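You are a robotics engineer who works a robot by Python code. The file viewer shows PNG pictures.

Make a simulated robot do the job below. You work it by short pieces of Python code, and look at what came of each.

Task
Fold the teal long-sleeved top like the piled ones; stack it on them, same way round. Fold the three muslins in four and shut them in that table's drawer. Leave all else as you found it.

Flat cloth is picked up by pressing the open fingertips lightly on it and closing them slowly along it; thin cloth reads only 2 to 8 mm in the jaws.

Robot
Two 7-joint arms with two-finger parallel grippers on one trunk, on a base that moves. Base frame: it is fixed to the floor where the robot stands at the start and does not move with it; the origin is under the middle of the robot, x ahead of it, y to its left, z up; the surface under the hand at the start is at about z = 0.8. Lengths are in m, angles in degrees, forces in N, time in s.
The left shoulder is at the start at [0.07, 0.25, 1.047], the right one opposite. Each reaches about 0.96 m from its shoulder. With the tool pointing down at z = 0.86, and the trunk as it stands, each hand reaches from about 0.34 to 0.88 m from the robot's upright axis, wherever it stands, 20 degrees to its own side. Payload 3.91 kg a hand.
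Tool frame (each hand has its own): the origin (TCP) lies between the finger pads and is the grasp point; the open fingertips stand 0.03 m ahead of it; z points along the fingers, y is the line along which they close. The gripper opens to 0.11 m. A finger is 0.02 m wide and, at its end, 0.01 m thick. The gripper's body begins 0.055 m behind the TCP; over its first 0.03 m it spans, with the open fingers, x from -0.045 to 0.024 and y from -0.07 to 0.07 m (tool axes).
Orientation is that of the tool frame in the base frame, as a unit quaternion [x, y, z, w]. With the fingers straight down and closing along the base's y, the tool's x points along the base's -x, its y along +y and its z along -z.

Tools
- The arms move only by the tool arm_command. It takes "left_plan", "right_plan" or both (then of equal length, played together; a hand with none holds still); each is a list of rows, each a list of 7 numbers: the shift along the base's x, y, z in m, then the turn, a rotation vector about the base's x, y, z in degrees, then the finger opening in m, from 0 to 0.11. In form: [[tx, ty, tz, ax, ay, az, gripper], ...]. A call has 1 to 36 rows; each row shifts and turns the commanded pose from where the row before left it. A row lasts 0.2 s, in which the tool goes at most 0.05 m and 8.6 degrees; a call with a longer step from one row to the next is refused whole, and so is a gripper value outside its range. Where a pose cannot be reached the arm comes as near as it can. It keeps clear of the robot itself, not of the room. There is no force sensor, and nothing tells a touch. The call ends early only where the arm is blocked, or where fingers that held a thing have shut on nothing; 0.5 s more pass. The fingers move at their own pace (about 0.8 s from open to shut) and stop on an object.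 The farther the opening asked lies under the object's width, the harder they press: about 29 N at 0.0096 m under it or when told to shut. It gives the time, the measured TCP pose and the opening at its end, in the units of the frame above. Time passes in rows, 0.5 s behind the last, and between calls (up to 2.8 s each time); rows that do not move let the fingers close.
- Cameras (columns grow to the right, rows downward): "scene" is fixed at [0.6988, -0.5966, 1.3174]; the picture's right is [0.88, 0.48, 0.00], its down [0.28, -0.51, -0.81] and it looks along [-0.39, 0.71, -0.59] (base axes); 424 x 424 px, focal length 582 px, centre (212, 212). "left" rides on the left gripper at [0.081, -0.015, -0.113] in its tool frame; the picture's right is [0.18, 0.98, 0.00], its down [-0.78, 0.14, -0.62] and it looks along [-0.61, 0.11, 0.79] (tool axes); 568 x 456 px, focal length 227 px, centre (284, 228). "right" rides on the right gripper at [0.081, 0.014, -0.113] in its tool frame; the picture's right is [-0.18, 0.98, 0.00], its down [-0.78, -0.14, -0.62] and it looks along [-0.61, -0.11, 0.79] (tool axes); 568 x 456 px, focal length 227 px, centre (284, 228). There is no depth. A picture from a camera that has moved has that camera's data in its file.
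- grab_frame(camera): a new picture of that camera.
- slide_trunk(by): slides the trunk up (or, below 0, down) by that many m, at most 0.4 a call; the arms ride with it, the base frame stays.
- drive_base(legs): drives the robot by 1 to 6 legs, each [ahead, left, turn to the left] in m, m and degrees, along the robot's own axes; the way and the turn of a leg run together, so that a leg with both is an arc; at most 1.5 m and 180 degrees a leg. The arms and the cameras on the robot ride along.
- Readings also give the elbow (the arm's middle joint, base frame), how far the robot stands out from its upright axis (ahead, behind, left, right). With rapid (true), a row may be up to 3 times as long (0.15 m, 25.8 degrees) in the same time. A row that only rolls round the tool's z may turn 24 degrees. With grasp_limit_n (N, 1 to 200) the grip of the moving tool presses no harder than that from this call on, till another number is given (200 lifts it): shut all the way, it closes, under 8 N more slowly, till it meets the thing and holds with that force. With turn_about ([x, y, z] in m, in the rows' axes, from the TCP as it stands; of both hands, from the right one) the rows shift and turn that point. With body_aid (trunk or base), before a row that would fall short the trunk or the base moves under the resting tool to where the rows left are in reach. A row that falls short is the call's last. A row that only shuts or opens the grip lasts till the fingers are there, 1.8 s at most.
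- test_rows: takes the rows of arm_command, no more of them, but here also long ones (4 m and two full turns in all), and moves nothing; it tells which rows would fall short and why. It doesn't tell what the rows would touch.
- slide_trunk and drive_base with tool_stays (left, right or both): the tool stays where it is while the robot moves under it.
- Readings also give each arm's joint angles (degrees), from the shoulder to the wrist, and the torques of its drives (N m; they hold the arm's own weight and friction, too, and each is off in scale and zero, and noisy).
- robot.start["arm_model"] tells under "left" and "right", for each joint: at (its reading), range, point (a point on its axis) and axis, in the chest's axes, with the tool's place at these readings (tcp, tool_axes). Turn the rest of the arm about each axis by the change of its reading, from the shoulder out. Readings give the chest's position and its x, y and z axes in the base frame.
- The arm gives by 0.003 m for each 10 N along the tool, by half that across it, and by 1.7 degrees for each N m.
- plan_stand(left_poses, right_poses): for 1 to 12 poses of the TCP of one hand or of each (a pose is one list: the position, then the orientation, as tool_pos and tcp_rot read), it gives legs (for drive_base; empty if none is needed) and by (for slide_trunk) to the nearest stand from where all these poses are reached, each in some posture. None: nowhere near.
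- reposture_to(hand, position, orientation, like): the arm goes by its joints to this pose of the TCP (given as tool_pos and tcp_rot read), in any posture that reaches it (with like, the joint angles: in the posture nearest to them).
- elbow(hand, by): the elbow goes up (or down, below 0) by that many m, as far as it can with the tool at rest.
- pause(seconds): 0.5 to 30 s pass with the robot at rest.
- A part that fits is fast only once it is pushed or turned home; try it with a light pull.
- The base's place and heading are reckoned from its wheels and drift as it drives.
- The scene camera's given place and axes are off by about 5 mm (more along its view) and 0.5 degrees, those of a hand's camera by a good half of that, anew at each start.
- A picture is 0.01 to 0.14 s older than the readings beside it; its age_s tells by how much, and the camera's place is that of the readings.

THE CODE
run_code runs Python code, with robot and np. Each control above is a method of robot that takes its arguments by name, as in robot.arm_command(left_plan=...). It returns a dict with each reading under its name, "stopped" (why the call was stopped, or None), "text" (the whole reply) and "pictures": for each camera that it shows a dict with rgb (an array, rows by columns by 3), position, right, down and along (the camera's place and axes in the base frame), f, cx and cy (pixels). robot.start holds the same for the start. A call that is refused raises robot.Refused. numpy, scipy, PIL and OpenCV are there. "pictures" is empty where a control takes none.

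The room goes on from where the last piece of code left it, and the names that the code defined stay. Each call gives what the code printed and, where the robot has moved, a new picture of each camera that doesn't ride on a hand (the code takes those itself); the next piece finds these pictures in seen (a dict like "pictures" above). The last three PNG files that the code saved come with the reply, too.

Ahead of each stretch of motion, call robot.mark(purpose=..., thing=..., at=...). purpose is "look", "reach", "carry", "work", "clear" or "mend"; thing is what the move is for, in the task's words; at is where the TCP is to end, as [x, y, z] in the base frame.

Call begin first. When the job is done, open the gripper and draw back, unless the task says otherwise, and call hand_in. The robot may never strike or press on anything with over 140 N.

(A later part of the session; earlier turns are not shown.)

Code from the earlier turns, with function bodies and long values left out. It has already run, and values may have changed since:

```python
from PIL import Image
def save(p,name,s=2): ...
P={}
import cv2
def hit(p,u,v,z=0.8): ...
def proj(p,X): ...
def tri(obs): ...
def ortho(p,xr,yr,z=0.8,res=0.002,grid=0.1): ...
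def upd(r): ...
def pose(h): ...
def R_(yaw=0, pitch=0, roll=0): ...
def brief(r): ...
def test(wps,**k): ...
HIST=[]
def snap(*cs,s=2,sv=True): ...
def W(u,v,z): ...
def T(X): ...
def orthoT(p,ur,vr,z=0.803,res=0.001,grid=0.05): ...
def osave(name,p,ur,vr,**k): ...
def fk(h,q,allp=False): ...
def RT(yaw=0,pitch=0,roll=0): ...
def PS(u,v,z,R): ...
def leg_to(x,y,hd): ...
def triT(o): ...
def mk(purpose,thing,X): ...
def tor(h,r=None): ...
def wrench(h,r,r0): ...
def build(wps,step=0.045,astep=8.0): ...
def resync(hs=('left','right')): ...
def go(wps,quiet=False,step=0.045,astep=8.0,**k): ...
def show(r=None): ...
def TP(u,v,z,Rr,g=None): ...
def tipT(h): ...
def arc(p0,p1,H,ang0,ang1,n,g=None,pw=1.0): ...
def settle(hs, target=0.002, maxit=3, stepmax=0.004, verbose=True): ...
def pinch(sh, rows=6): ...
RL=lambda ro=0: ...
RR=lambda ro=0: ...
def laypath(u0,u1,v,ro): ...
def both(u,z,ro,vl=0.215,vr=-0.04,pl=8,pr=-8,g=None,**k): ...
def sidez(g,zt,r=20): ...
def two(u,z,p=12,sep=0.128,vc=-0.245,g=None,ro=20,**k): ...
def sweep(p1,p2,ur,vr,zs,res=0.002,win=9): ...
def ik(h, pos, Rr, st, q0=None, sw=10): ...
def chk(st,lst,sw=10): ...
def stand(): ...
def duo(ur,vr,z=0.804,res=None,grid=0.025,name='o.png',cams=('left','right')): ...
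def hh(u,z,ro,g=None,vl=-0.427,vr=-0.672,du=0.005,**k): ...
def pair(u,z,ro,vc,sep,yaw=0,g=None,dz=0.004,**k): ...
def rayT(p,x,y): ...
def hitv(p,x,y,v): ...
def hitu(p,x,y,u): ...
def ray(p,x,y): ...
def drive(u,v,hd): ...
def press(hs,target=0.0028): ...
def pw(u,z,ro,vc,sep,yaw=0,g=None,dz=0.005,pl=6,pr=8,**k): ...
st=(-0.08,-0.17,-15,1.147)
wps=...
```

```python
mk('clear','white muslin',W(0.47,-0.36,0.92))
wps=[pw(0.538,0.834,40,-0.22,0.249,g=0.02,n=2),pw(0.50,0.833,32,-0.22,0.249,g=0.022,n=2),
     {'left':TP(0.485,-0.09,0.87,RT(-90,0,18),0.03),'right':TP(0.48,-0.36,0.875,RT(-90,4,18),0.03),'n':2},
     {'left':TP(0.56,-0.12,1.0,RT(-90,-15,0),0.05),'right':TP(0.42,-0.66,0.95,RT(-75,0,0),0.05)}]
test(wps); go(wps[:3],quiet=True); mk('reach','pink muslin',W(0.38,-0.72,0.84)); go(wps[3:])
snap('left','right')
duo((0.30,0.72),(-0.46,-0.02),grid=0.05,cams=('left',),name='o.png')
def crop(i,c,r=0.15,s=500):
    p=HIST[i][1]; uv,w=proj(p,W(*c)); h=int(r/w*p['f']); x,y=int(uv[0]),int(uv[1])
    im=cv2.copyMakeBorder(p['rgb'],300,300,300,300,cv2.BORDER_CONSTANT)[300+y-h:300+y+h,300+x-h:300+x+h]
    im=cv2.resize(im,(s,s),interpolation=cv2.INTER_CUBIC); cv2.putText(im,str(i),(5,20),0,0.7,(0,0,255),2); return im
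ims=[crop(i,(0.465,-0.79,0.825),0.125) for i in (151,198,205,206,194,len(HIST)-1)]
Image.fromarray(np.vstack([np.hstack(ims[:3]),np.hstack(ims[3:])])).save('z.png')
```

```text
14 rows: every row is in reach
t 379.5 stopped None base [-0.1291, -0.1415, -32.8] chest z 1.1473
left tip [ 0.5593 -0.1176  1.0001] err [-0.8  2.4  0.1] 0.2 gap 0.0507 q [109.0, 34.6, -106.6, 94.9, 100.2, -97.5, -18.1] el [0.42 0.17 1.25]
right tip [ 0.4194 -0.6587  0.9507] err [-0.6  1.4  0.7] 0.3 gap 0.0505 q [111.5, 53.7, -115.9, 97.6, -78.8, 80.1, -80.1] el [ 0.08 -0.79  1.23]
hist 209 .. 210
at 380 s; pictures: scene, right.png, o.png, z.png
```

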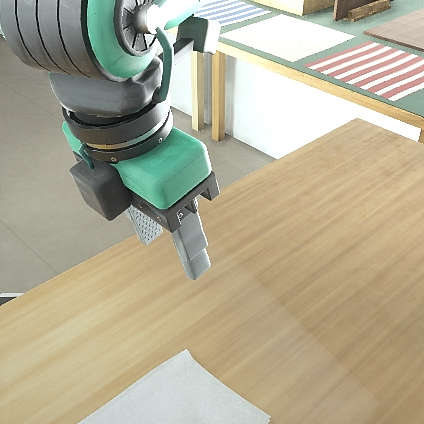

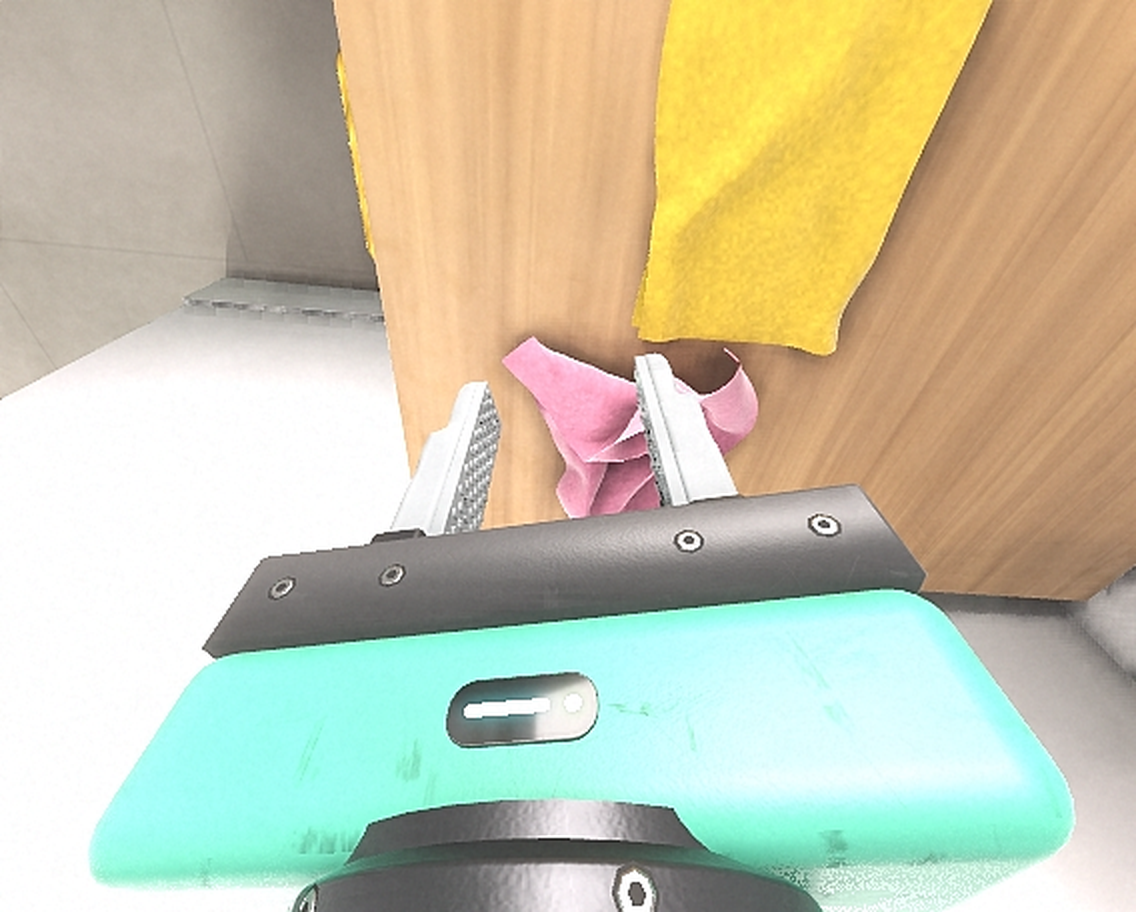

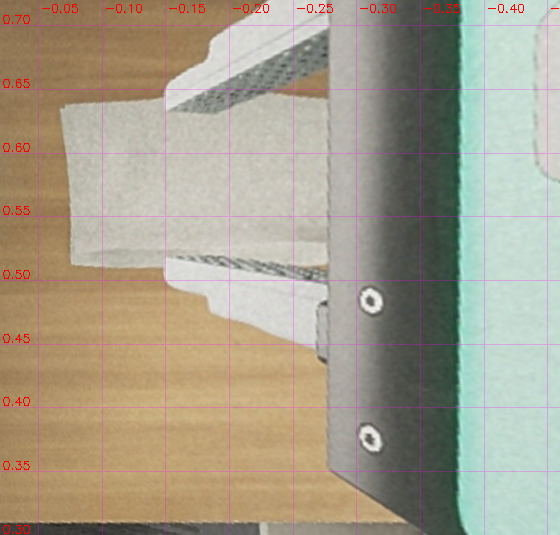

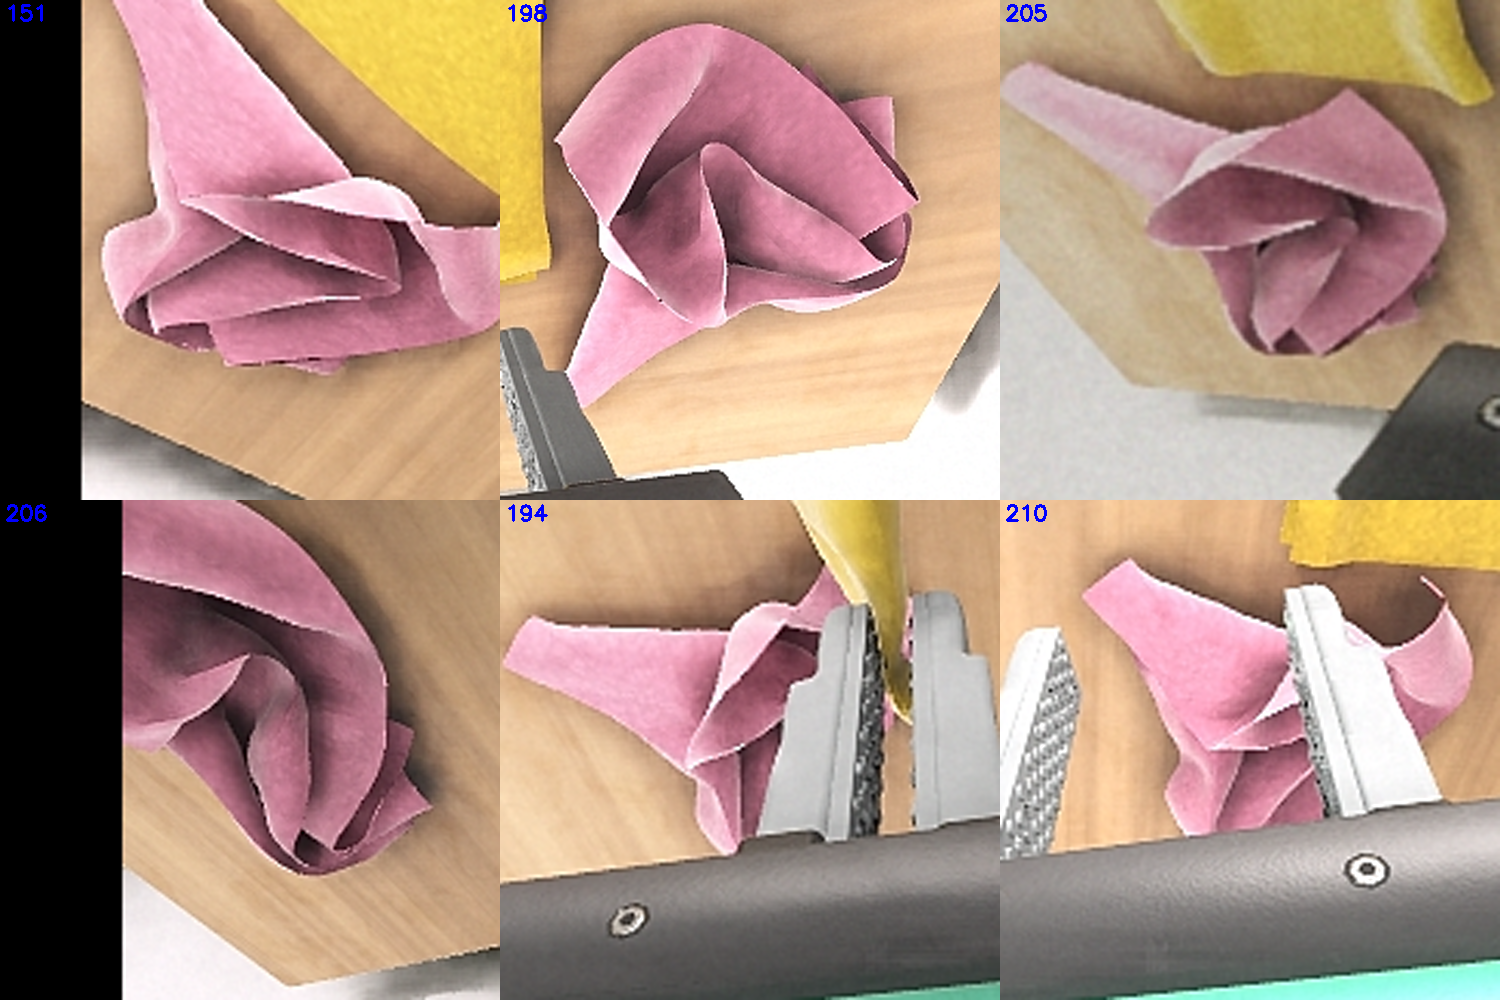

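```python
print('sharp',triT([(HIST[210][1],502/2,361/2),(HIST[205][1],34/2,338/2),(HIST[194][1],312/2,411/2)]))
print('round',triT([(HIST[210][1],532/2,338/2),(HIST[205][1],50/2,323/2),(HIST[194][1],330/2,381/2)]))
print('C2',triT([(HIST[210][1],724/2,349/2),(HIST[205][1],226/2,338/2),(HIST[198][1],703/2,179/2)]))
Image.fromarray(np.hstack([orthoT(HIST[i][1],(0.32,0.58),(-0.90,-0.66),z=0.81,res=0.0005,grid=0.02) for i in (210,151)])).save('o.png')
chk(stand(),[('g','right',TP(0.383,-0.728,0.806,RT(-45,0,0))),('up','right',TP(0.42,-0.6,1.25,RT(-45,20,0)))])
```

```text
sharp (array([ 0.3772, -0.7206,  0.8083]), [array([-1.5, -0.4]), array([-1.7, -0.3]), array([ 3. , -0.2])])
round (array([ 0.3973, -0.7041,  0.8062]), [array([-1.3,  0.3]), array([-2. , -1.1]), array([2.9, 0.1])])
C2 (array([ 0.5293, -0.7013,  0.8027]), [array([-0.9, -0.2]), array([-2.1, -1. ]), array([ 1.8, -4.2])])
g          right err 0.000 margin  41(J6) q [  85   61 -102   93  -93   74 -118] el [ 0.04 -0.82  1.13] sw 10 wr [ 0.38 -0.73  1.03]
up         right err 0.000 margin  14(J6) q [ 133   44 -104   94  -78  101 -103] el [ 0.07 -0.74  1.35] sw 10 wr [ 0.37 -0.55  1.46]
at 380 s; pictures: o.png
```

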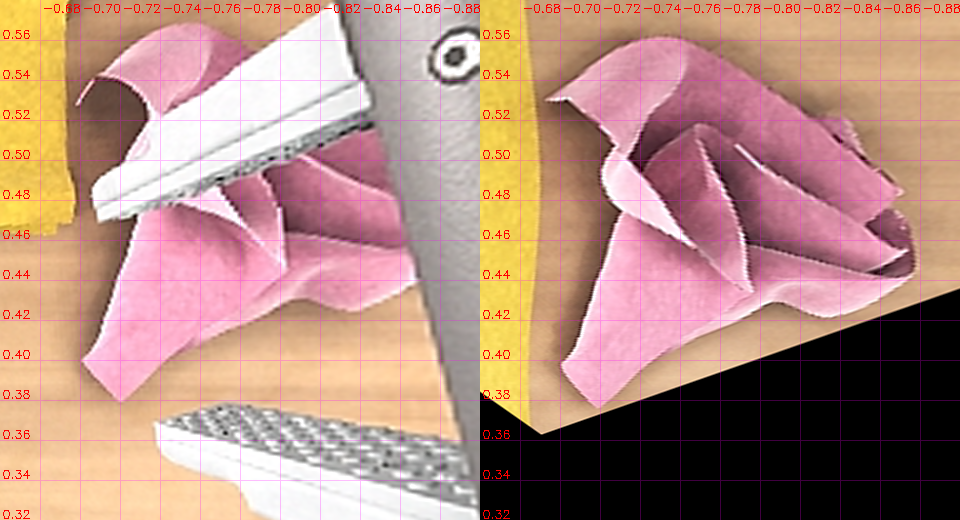

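```python
Rp=RT(-108,28,0)
tipg=np.array([0.523,-0.722,0.813]); ax=T(Rp.apply([0,0,1]))
pre=tipg-0.06*ax
mk('reach','pink muslin',TP(*tipg,Rp)[0])
chk(stand(),[('g','right',TP(*tipg,Rp))])
wps=[{'right':TP(*pre,Rp,0.056)}]
test(wps); go(wps)
snap('right')
print('C2',triT([(HIST[210][1],724/2,349/2),(HIST[205][1],226/2,338/2)]))
print([np.round(proj(P['right'],W(*(tipg+s*0.028*T(Rp.apply([0,1,0])))))[0]*2) for s in (-1,0,1)])
```

```text
g          right err 0.000 margin  24(J6) q [  83   32 -101   63 -111   91  -52] el [ 0.21 -0.71  1.11] sw 10 wr [ 0.55 -0.62  1.01]
6 rows: every row is in reach
t 382.2 stopped None base [-0.1291, -0.1414, -32.8] chest z 1.1463
left tip [ 0.5596 -0.1171  1.0001] err [-0.4  2.9  0.1] 0.2 gap 0.0507 q [109.8, 34.4, -107.5, 94.9, 100.8, -96.9, -18.2] el [0.42 0.17 1.26]
right tip [ 0.5311 -0.6941  0.8666] err [-0.6  1.1  0.6] 0.2 gap 0.0564 q [101.4, 27.3, -125.8, 68.9, -90.2, 84.2, -47.5] el [ 0.23 -0.69  1.21]
hist 211 .. 211
C2 (array([ 0.5313, -0.7027,  0.8016]), [array([0. , 0.5]), array([-0.1, -0.4])])
[array([512., 334.]), array([571., 325.]), array([631., 314.])]
at 382 s; pictures: scene, right.png
```

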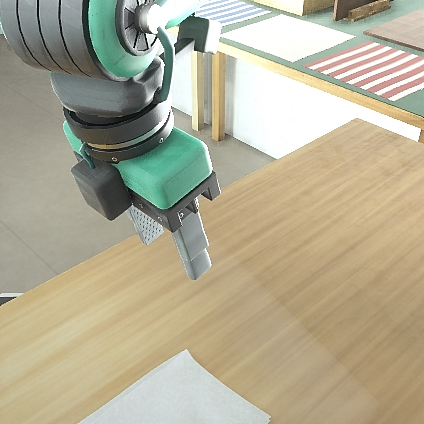

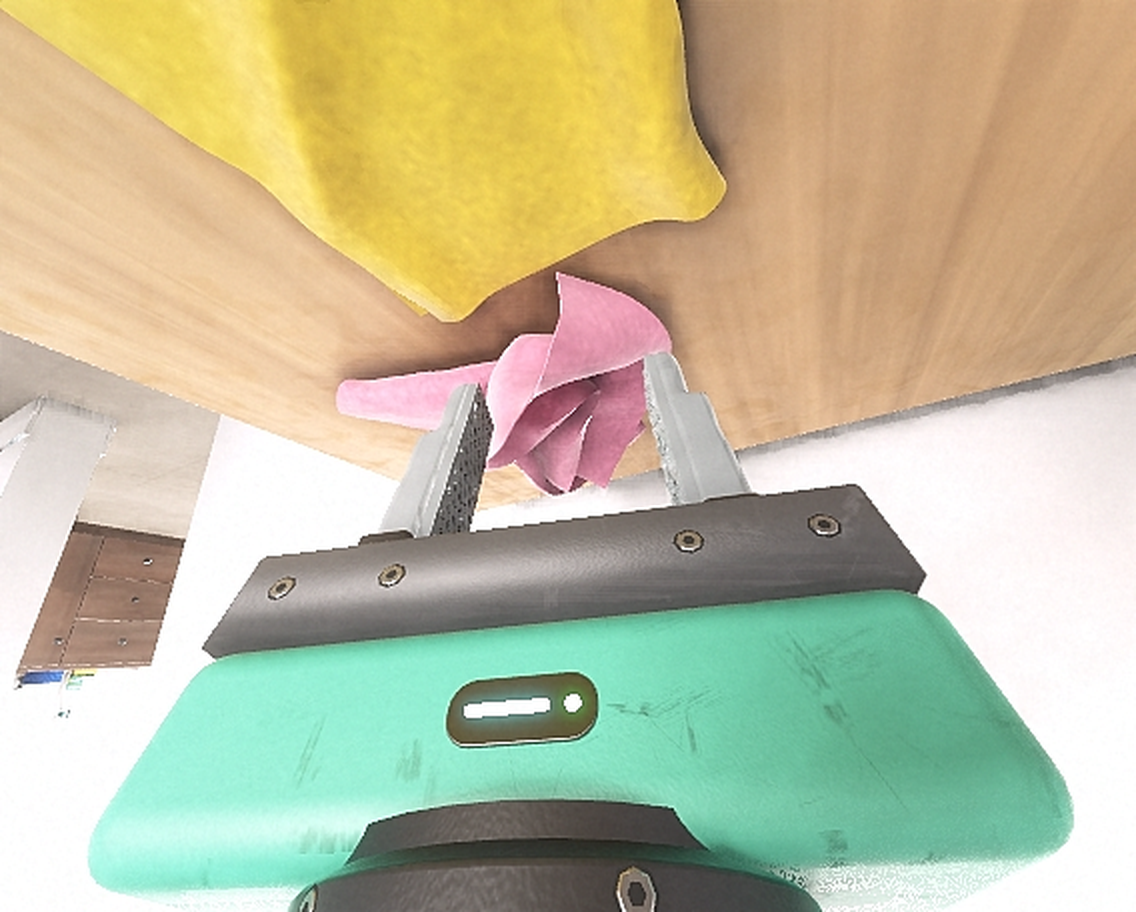

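```python
tipg=np.array([0.536,-0.723,0.8115])
go([{'right':TP(*(tipg-0.025*ax),Rp,0.056),'n':1},{'right':TP(*tipg,Rp,0.056),'n':2}])
snap('right'); save(P['right'],'r0.png',2)
pinch({'right':(0,0,0)},rows=7)
snap('right')
```

```text
t 383.1 stopped None base [-0.1291, -0.1415, -32.8] chest z 1.1468
left tip [ 0.56   -0.1171  1.0002] err [-0.1  2.9  0.2] 0.2 gap 0.0507 q [109.7, 34.4, -107.5, 94.9, 100.7, -96.9, -18.2] el [0.42 0.17 1.26]
right tip [ 0.5351 -0.7224  0.8119] err [-0.9  0.6  0.4] 0.1 gap 0.0564 q [94.4, 27.6, -123.6, 62.8, -94.4, 81.1, -49.9] el [ 0.23 -0.69  1.16]
hist 212 .. 212
t 400.2 stopped None base [-0.1291, -0.1415, -32.8] chest z 1.1468
left tip [ 0.5597 -0.117   1.0003] err [-0.4  3.   0.3] 0.2 gap 0.0507 q [109.7, 34.4, -107.5, 95.0, 100.7, -96.9, -18.2] el [0.42 0.17 1.26]
right tip [ 0.5353 -0.7229  0.8128] err [-0.5  0.2  1.2] 0.4 gap 0.0019 q [94.4, 27.5, -123.6, 62.6, -94.4, 81.2, -50.1] el [ 0.23 -0.69  1.16]
hist 213 .. 213
at 400 s; pictures: scene, r0.png, right.png
```

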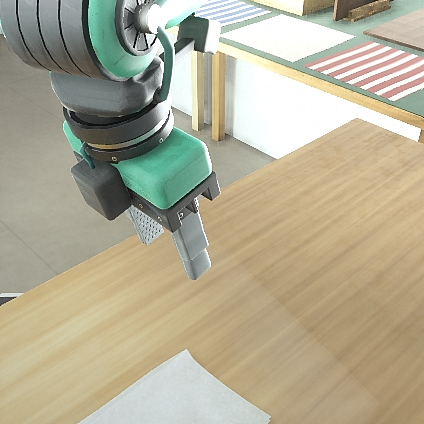

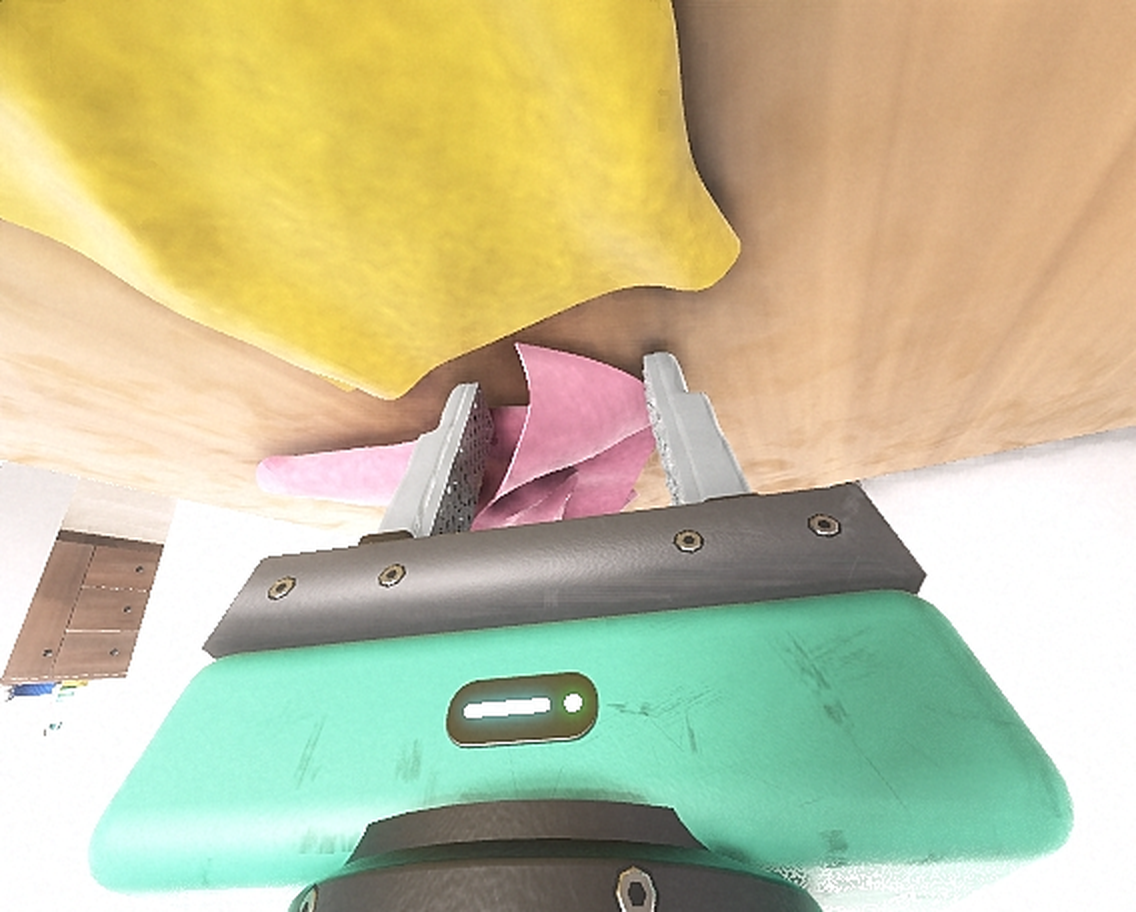

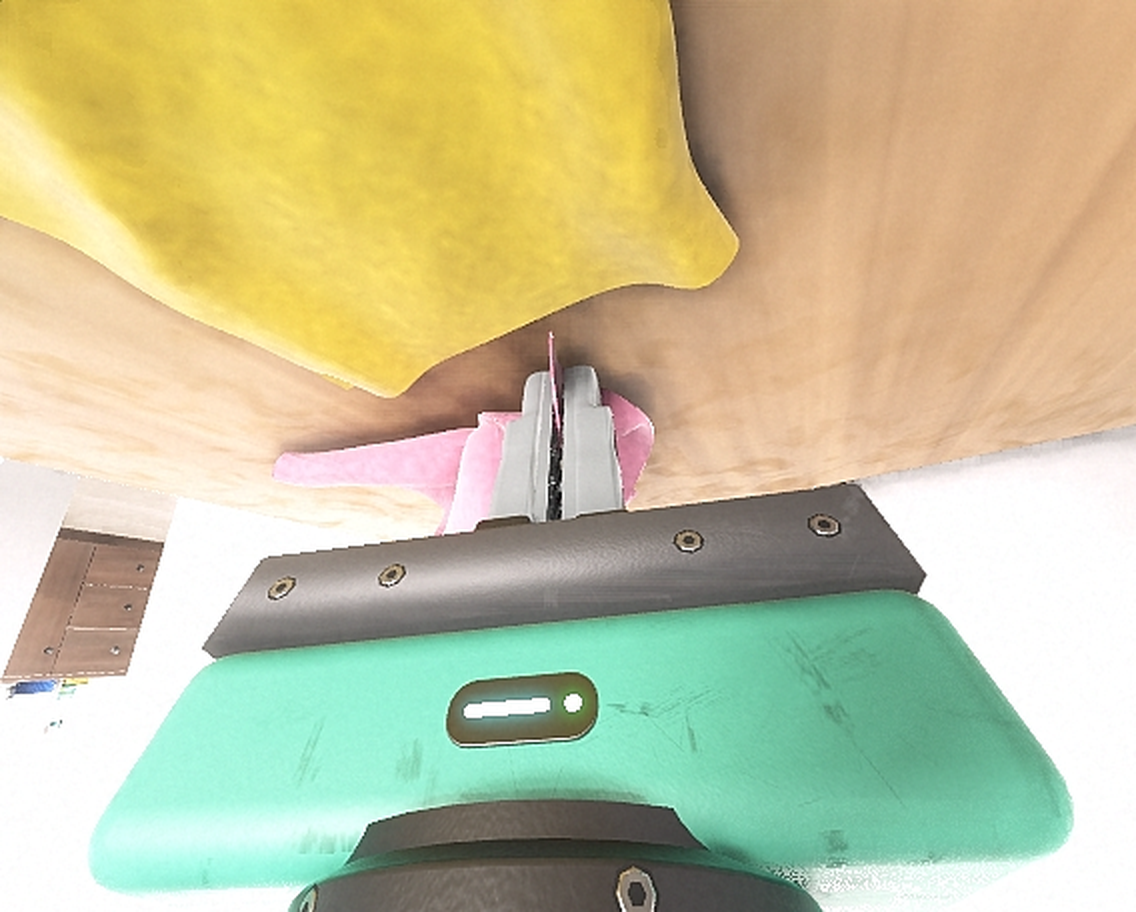

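```python
mk('carry','pink muslin',W(0.52,0.05,1.24))
wps=[{'right':TP(0.525,-0.745,0.87,RT(-105,20,0)),'n':2},{'right':TP(0.49,-0.77,1.06,RT(-95,0,8)),'n':6}]
chk(stand(),[('g','right',wps[-1]['right'])])
test(wps); go(wps)
r=upd(robot.slide_trunk(by=0.19)); resync(); show()
snap('left','right')
```

```text
g          right err 0.000 margin  30(J6) q [ 114   50 -110   72  -76   85  -80] el [ 0.09 -0.78  1.25] sw 10 wr [ 0.46 -0.77  1.28]
8 rows: every row is in reach
t 402.7 stopped None base [-0.1291, -0.1415, -32.8] chest z 1.1474
left tip [ 0.5594 -0.1177  1.0005] err [-0.6  2.3  0.5] 0.2 gap 0.0507 q [109.7, 34.4, -107.5, 94.9, 100.7, -96.9, -18.2] el [0.42 0.17 1.26]
right tip [ 0.4888 -0.7698  1.0607] err [-1.1  0.3  0.7] 0.3 gap 0.0019 q [113.7, 51.4, -108.3, 74.4, -78.0, 86.6, -78.8] el [ 0.09 -0.78  1.25]
t 405.8 stopped None base [-0.1291, -0.1415, -32.8] chest z 1.3364
left tip [ 0.5605 -0.1183  1.1898] err [0. 0. 0.] 0.0 gap 0.0507 q [109.8, 34.3, -107.6, 94.9, 100.8, -96.8, -18.2] el [0.42 0.17 1.45]
right tip [ 0.4898 -0.7697  1.2495] err [0. 0. 0.] 0.0 gap 0.0019 q [114.6, 51.2, -109.8, 74.5, -77.1, 86.0, -78.8] el [ 0.09 -0.78  1.44]
hist 214 .. 215
at 407 s; pictures: scene, left.png, right.png
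```

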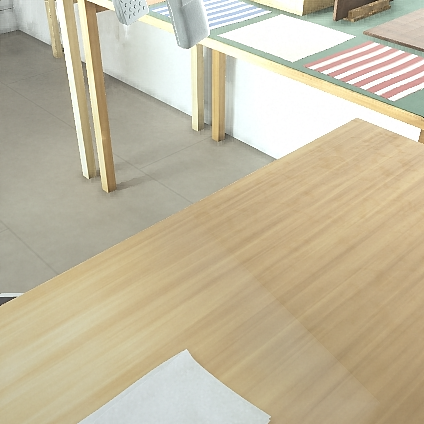

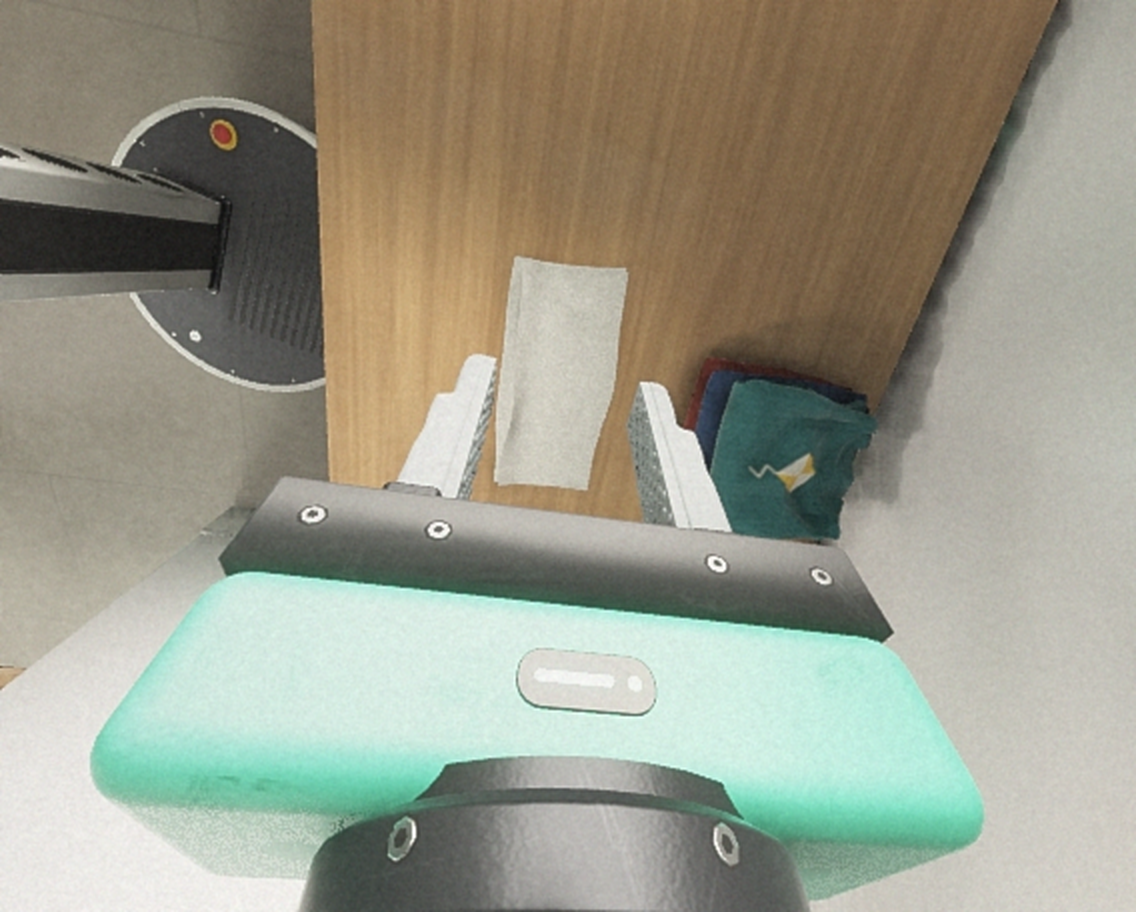

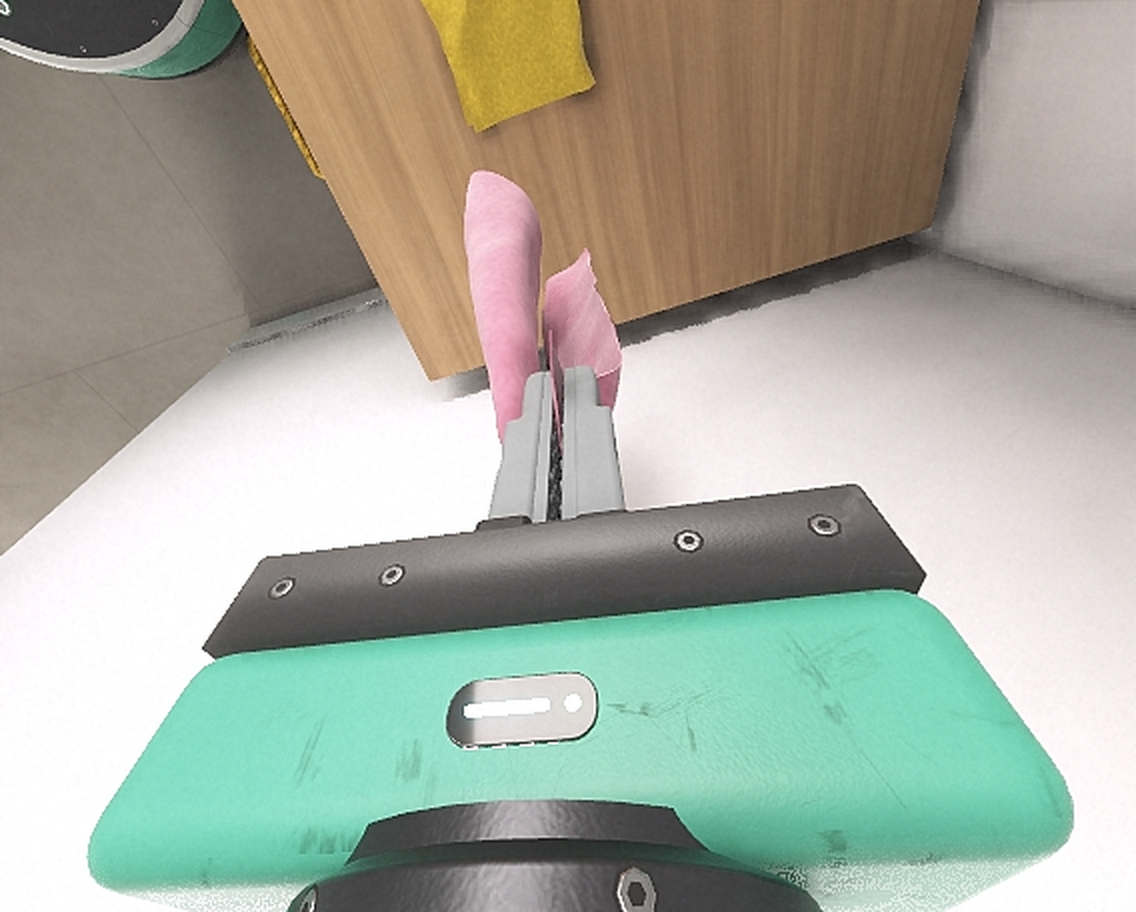

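```python
drive(-0.06,0.13,0); show()
wps=[{'right':TP(0.54,0.06,1.245,RT(-90,-40,0)),'left':TP(0.54,0.26,1.02,RT(-90,58,0),0.06)}]
chk(stand(),[('g',h,wps[-1][h]) for h in ['left','right']])
test(wps); go(wps)
snap('scene','left','right')
```

```text
leg [-0.02   0.305 14.8  ] stopped None stand [-0.056  0.132  0.1    1.336]
t 410.1 stopped None base [-0.0124, 0.1424, -17.9] chest z 1.3365
left tip [0.5449 0.3505 1.1905] err [0. 0. 0.] 0.0 gap 0.0507 q [109.9, 34.4, -107.6, 94.9, 100.9, -96.9, -18.2] el [0.34 0.59 1.45]
right tip [ 0.6458 -0.2968  1.2504] err [0. 0. 0.] 0.0 gap 0.0019 q [114.7, 51.2, -109.8, 74.5, -77.2, 86.0, -78.8] el [ 0.26 -0.42  1.44]
g          left  err 0.000 margin  18(J5) q [  77   49 -102   91  146  -42  -86] el [0.28 0.67 1.27] sw 10 wr [0.54 0.45 1.14]
g          right err 0.000 margin  44(J3) q [ 107   42 -103   98  -51   56  -45] el [ 0.31 -0.37  1.43] sw 10 wr [ 0.54 -0.08  1.41]
10 rows: every row is in reach
t 413.5 stopped None base [-0.0124, 0.1423, -17.9] chest z 1.3357
left tip [0.5399 0.2601 1.0196] err [-0.1  0.2 -0.4] 0.1 gap 0.0599 q [64.8, 50.4, -83.7, 92.7, 130.8, -47.0, -76.7] el [0.26 0.68 1.22]
right tip [0.5407 0.0606 1.2454] err [0.6 0.7 0.4] 0.2 gap 0.0019 q [105.1, 43.2, -98.5, 99.8, -54.1, 57.8, -41.5] el [ 0.31 -0.38  1.41]
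hist 216 .. 218
at 415 s; pictures: scene, scene.png, left.png, right.png
```

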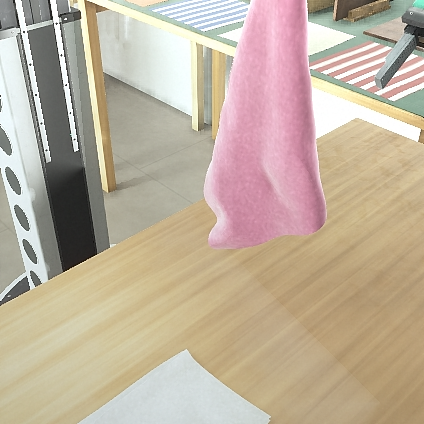

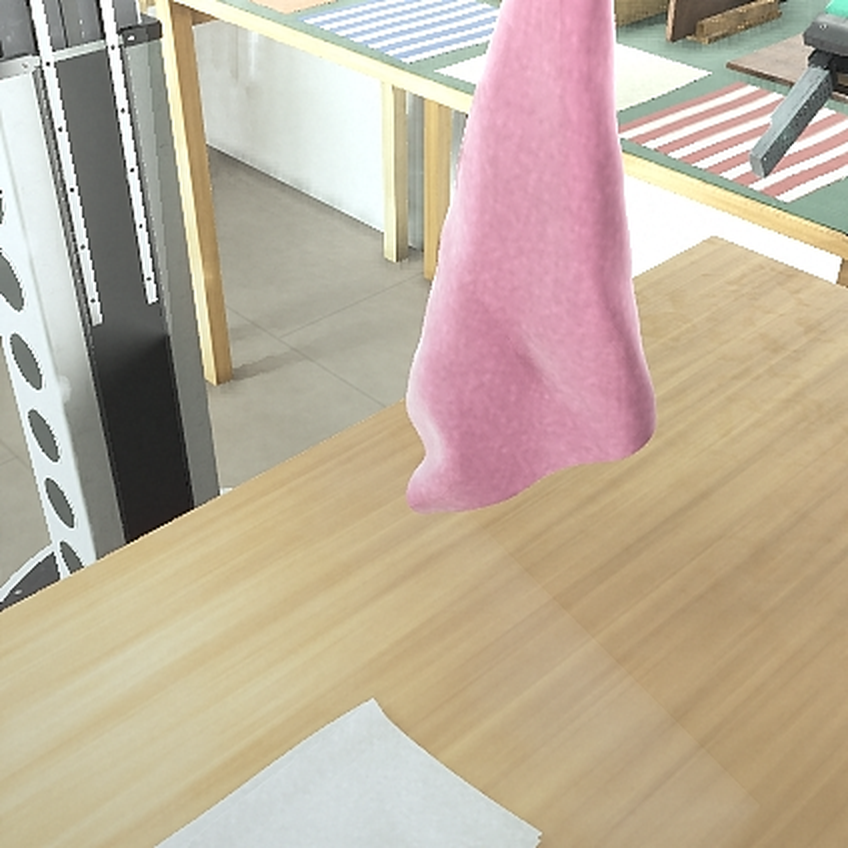

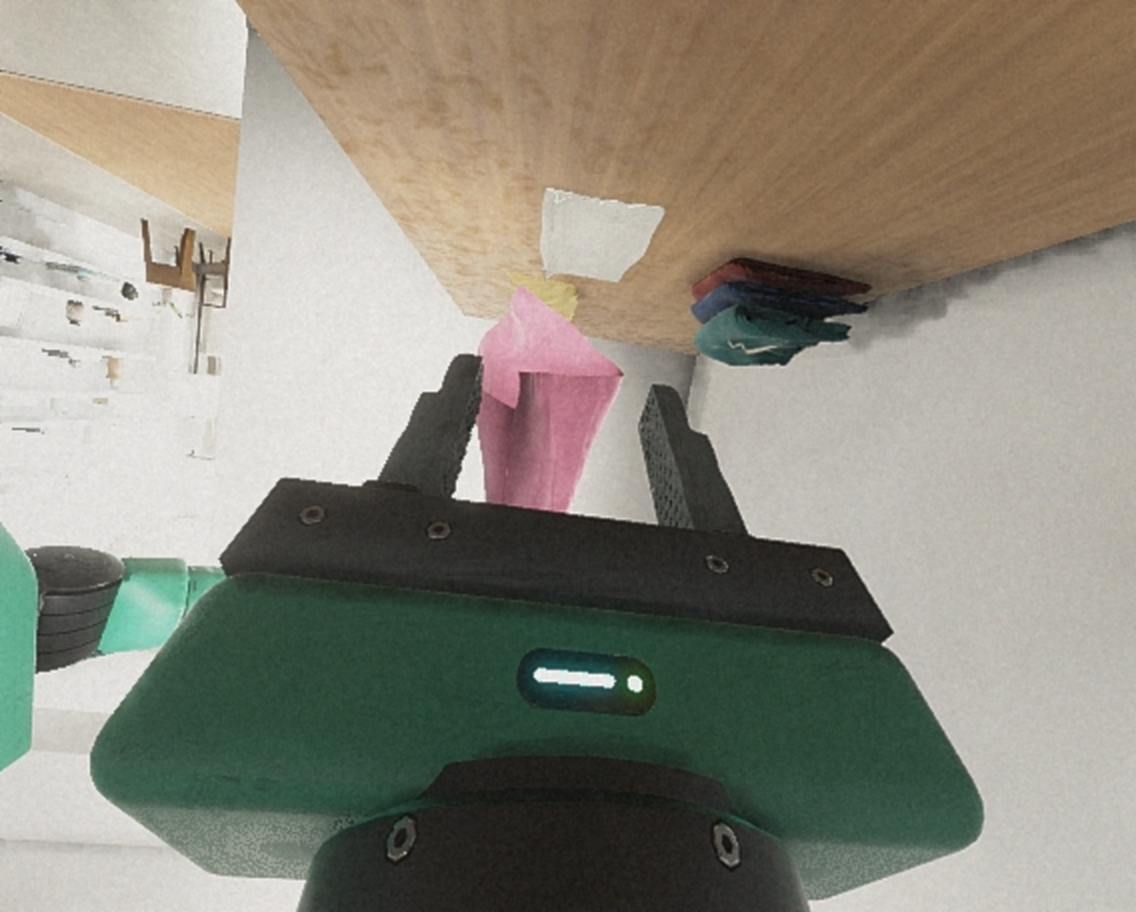

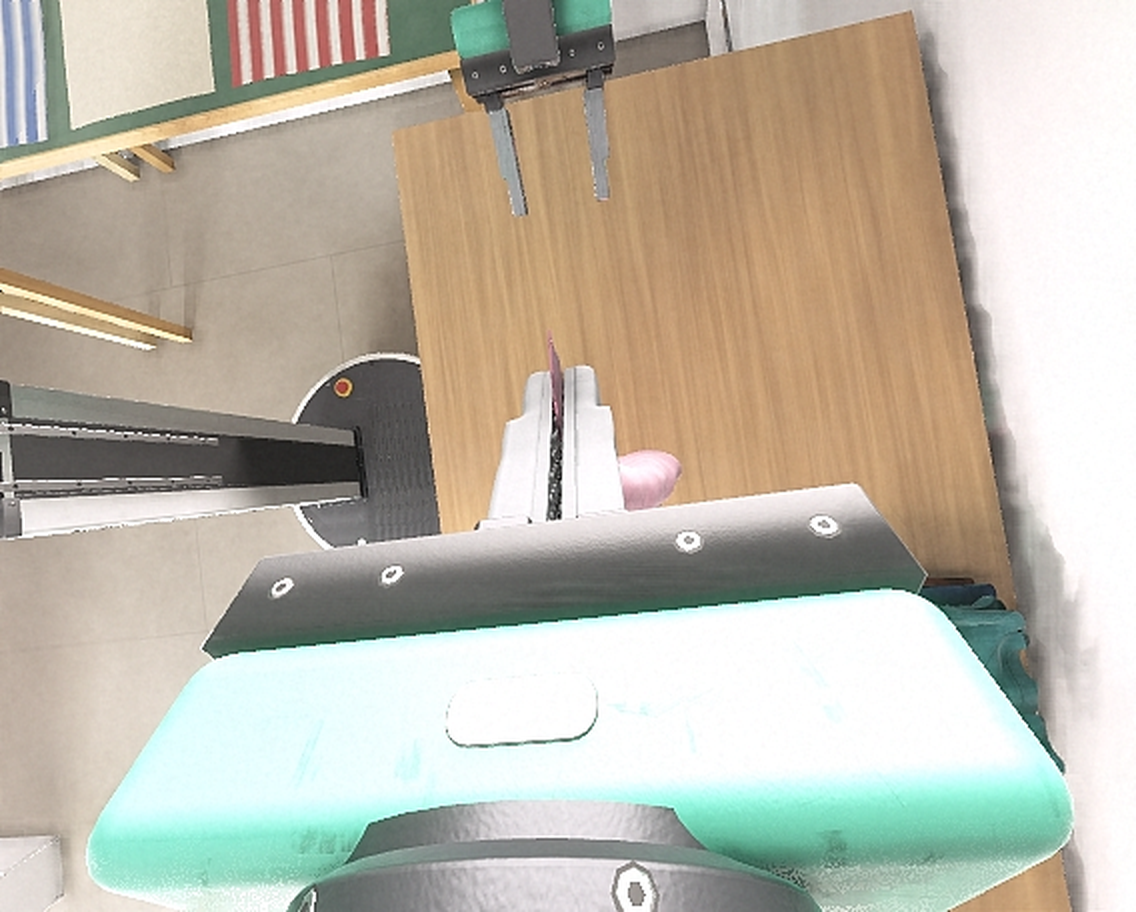

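```python
im=cv2.resize(P['left']['rgb'][130:270,210:340][::-1,::-1],None,fx=7,fy=7,interpolation=cv2.INTER_CUBIC)
im2=cv2.resize(P['scene']['rgb'][0:280,170:370],None,fx=3.5,fy=3.5,interpolation=cv2.INTER_CUBIC)
Image.fromarray(np.hstack([im,im2])).save('z.png')
print(triT([(P['left'],520/2,286/2),(P['scene'],415/2,508/2)]))
print(triT([(P['left'],622/2,375/2),(P['scene'],654/2,425/2)]))
for v in (0.02,0.05,0.08,0.11): print(v,np.round(hitv(P['left'],515/2,408/2,v),3))
```

```text
(array([ 0.5033, -0.03  ,  0.9173]), [array([-1.3,  0.8]), array([1.7, 2.1])])
(array([0.6014, 0.0354, 0.991 ]), [array([-2. ,  0.6]), array([3. , 2.4])])
0.02 [0.518 0.02  1.031]
0.05 [0.519 0.05  1.031]
0.08 [0.519 0.08  1.031]
0.11 [0.52 0.11 1.03]
at 415 s; pictures: z.png
```

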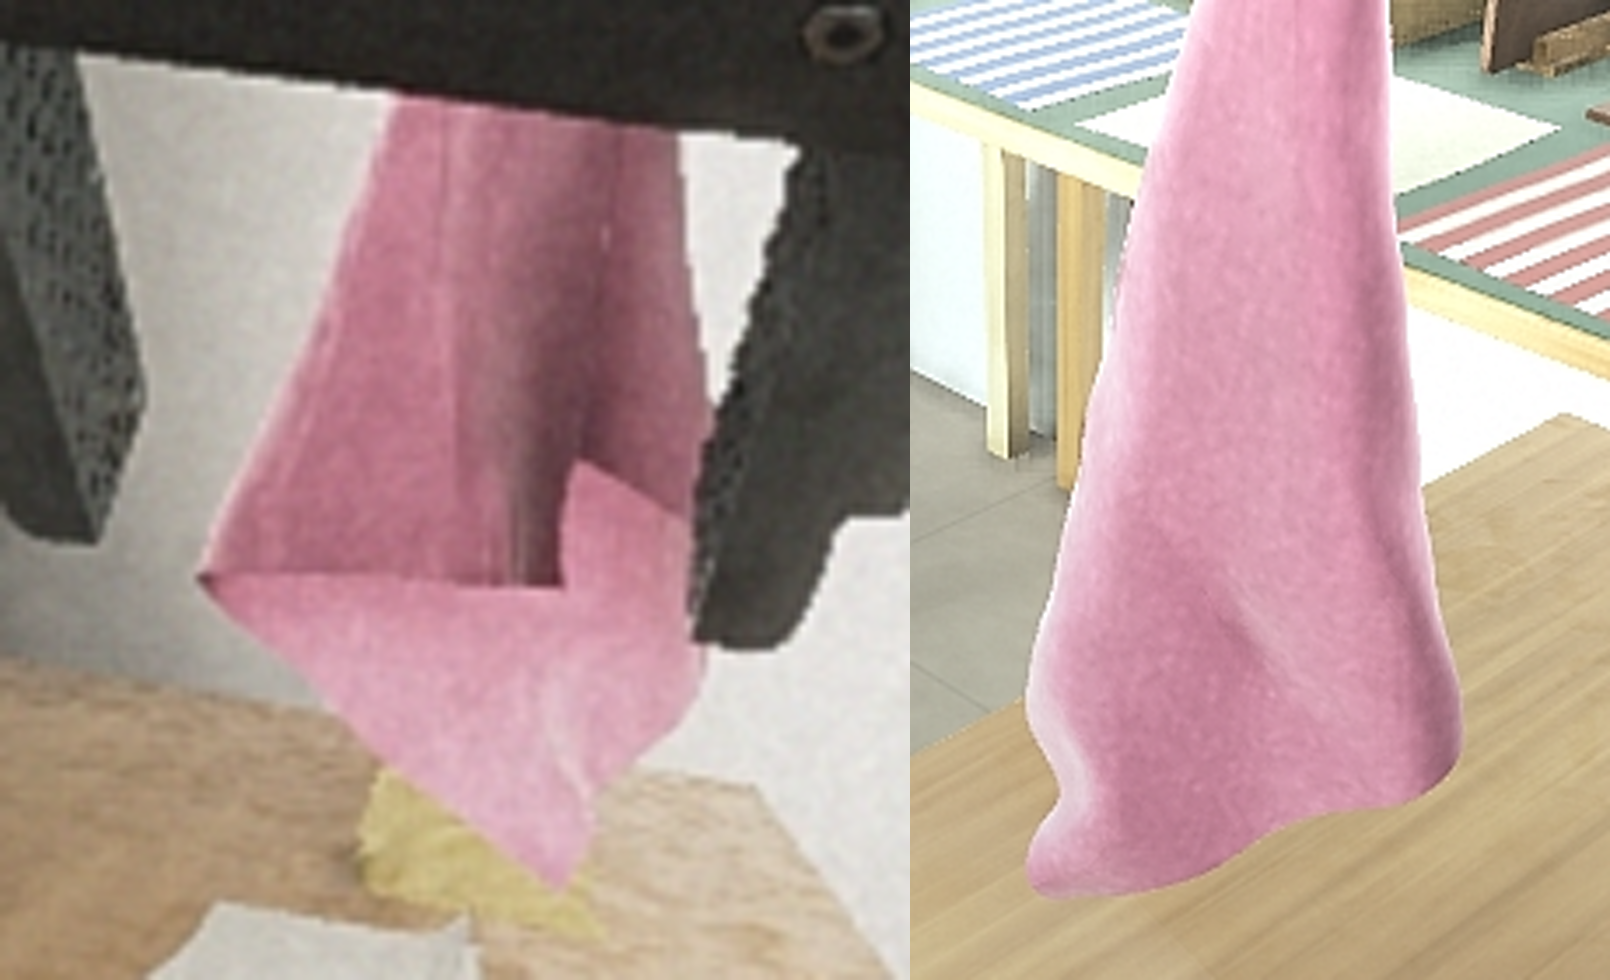

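```python
mk('reach','pink muslin',W(0.52,0.04,1.04))
wps=[{'left':TP(0.517,0.11,1.065,RT(-90,52,0),0.05)}]
test(wps); go(wps)
snap('scene','left')
im=cv2.resize(P['left']['rgb'][80:270,190:360][::-1,::-1],None,fx=5,fy=5,interpolation=cv2.INTER_CUBIC); Image.fromarray(im).save('z.png')
```

```text
4 rows: every row is in reach
t 417.2 stopped None base [-0.0124, 0.1423, -17.9] chest z 1.3374
left tip [0.5172 0.1087 1.0645] err [ 0.2 -1.3 -0.5] 0.1 gap 0.0505 q [79.0, 36.3, -95.5, 100.1, 113.6, -35.5, -45.4] el [0.34 0.6  1.27]
right tip [0.5411 0.0596 1.245 ] err [ 1.  -0.4  0. ] 0.2 gap 0.0019 q [105.0, 43.2, -98.5, 99.8, -54.2, 57.6, -41.6] el [ 0.31 -0.38  1.41]
hist 219 .. 220
at 418 s; pictures: scene, scene.png, left.png, z.png
```

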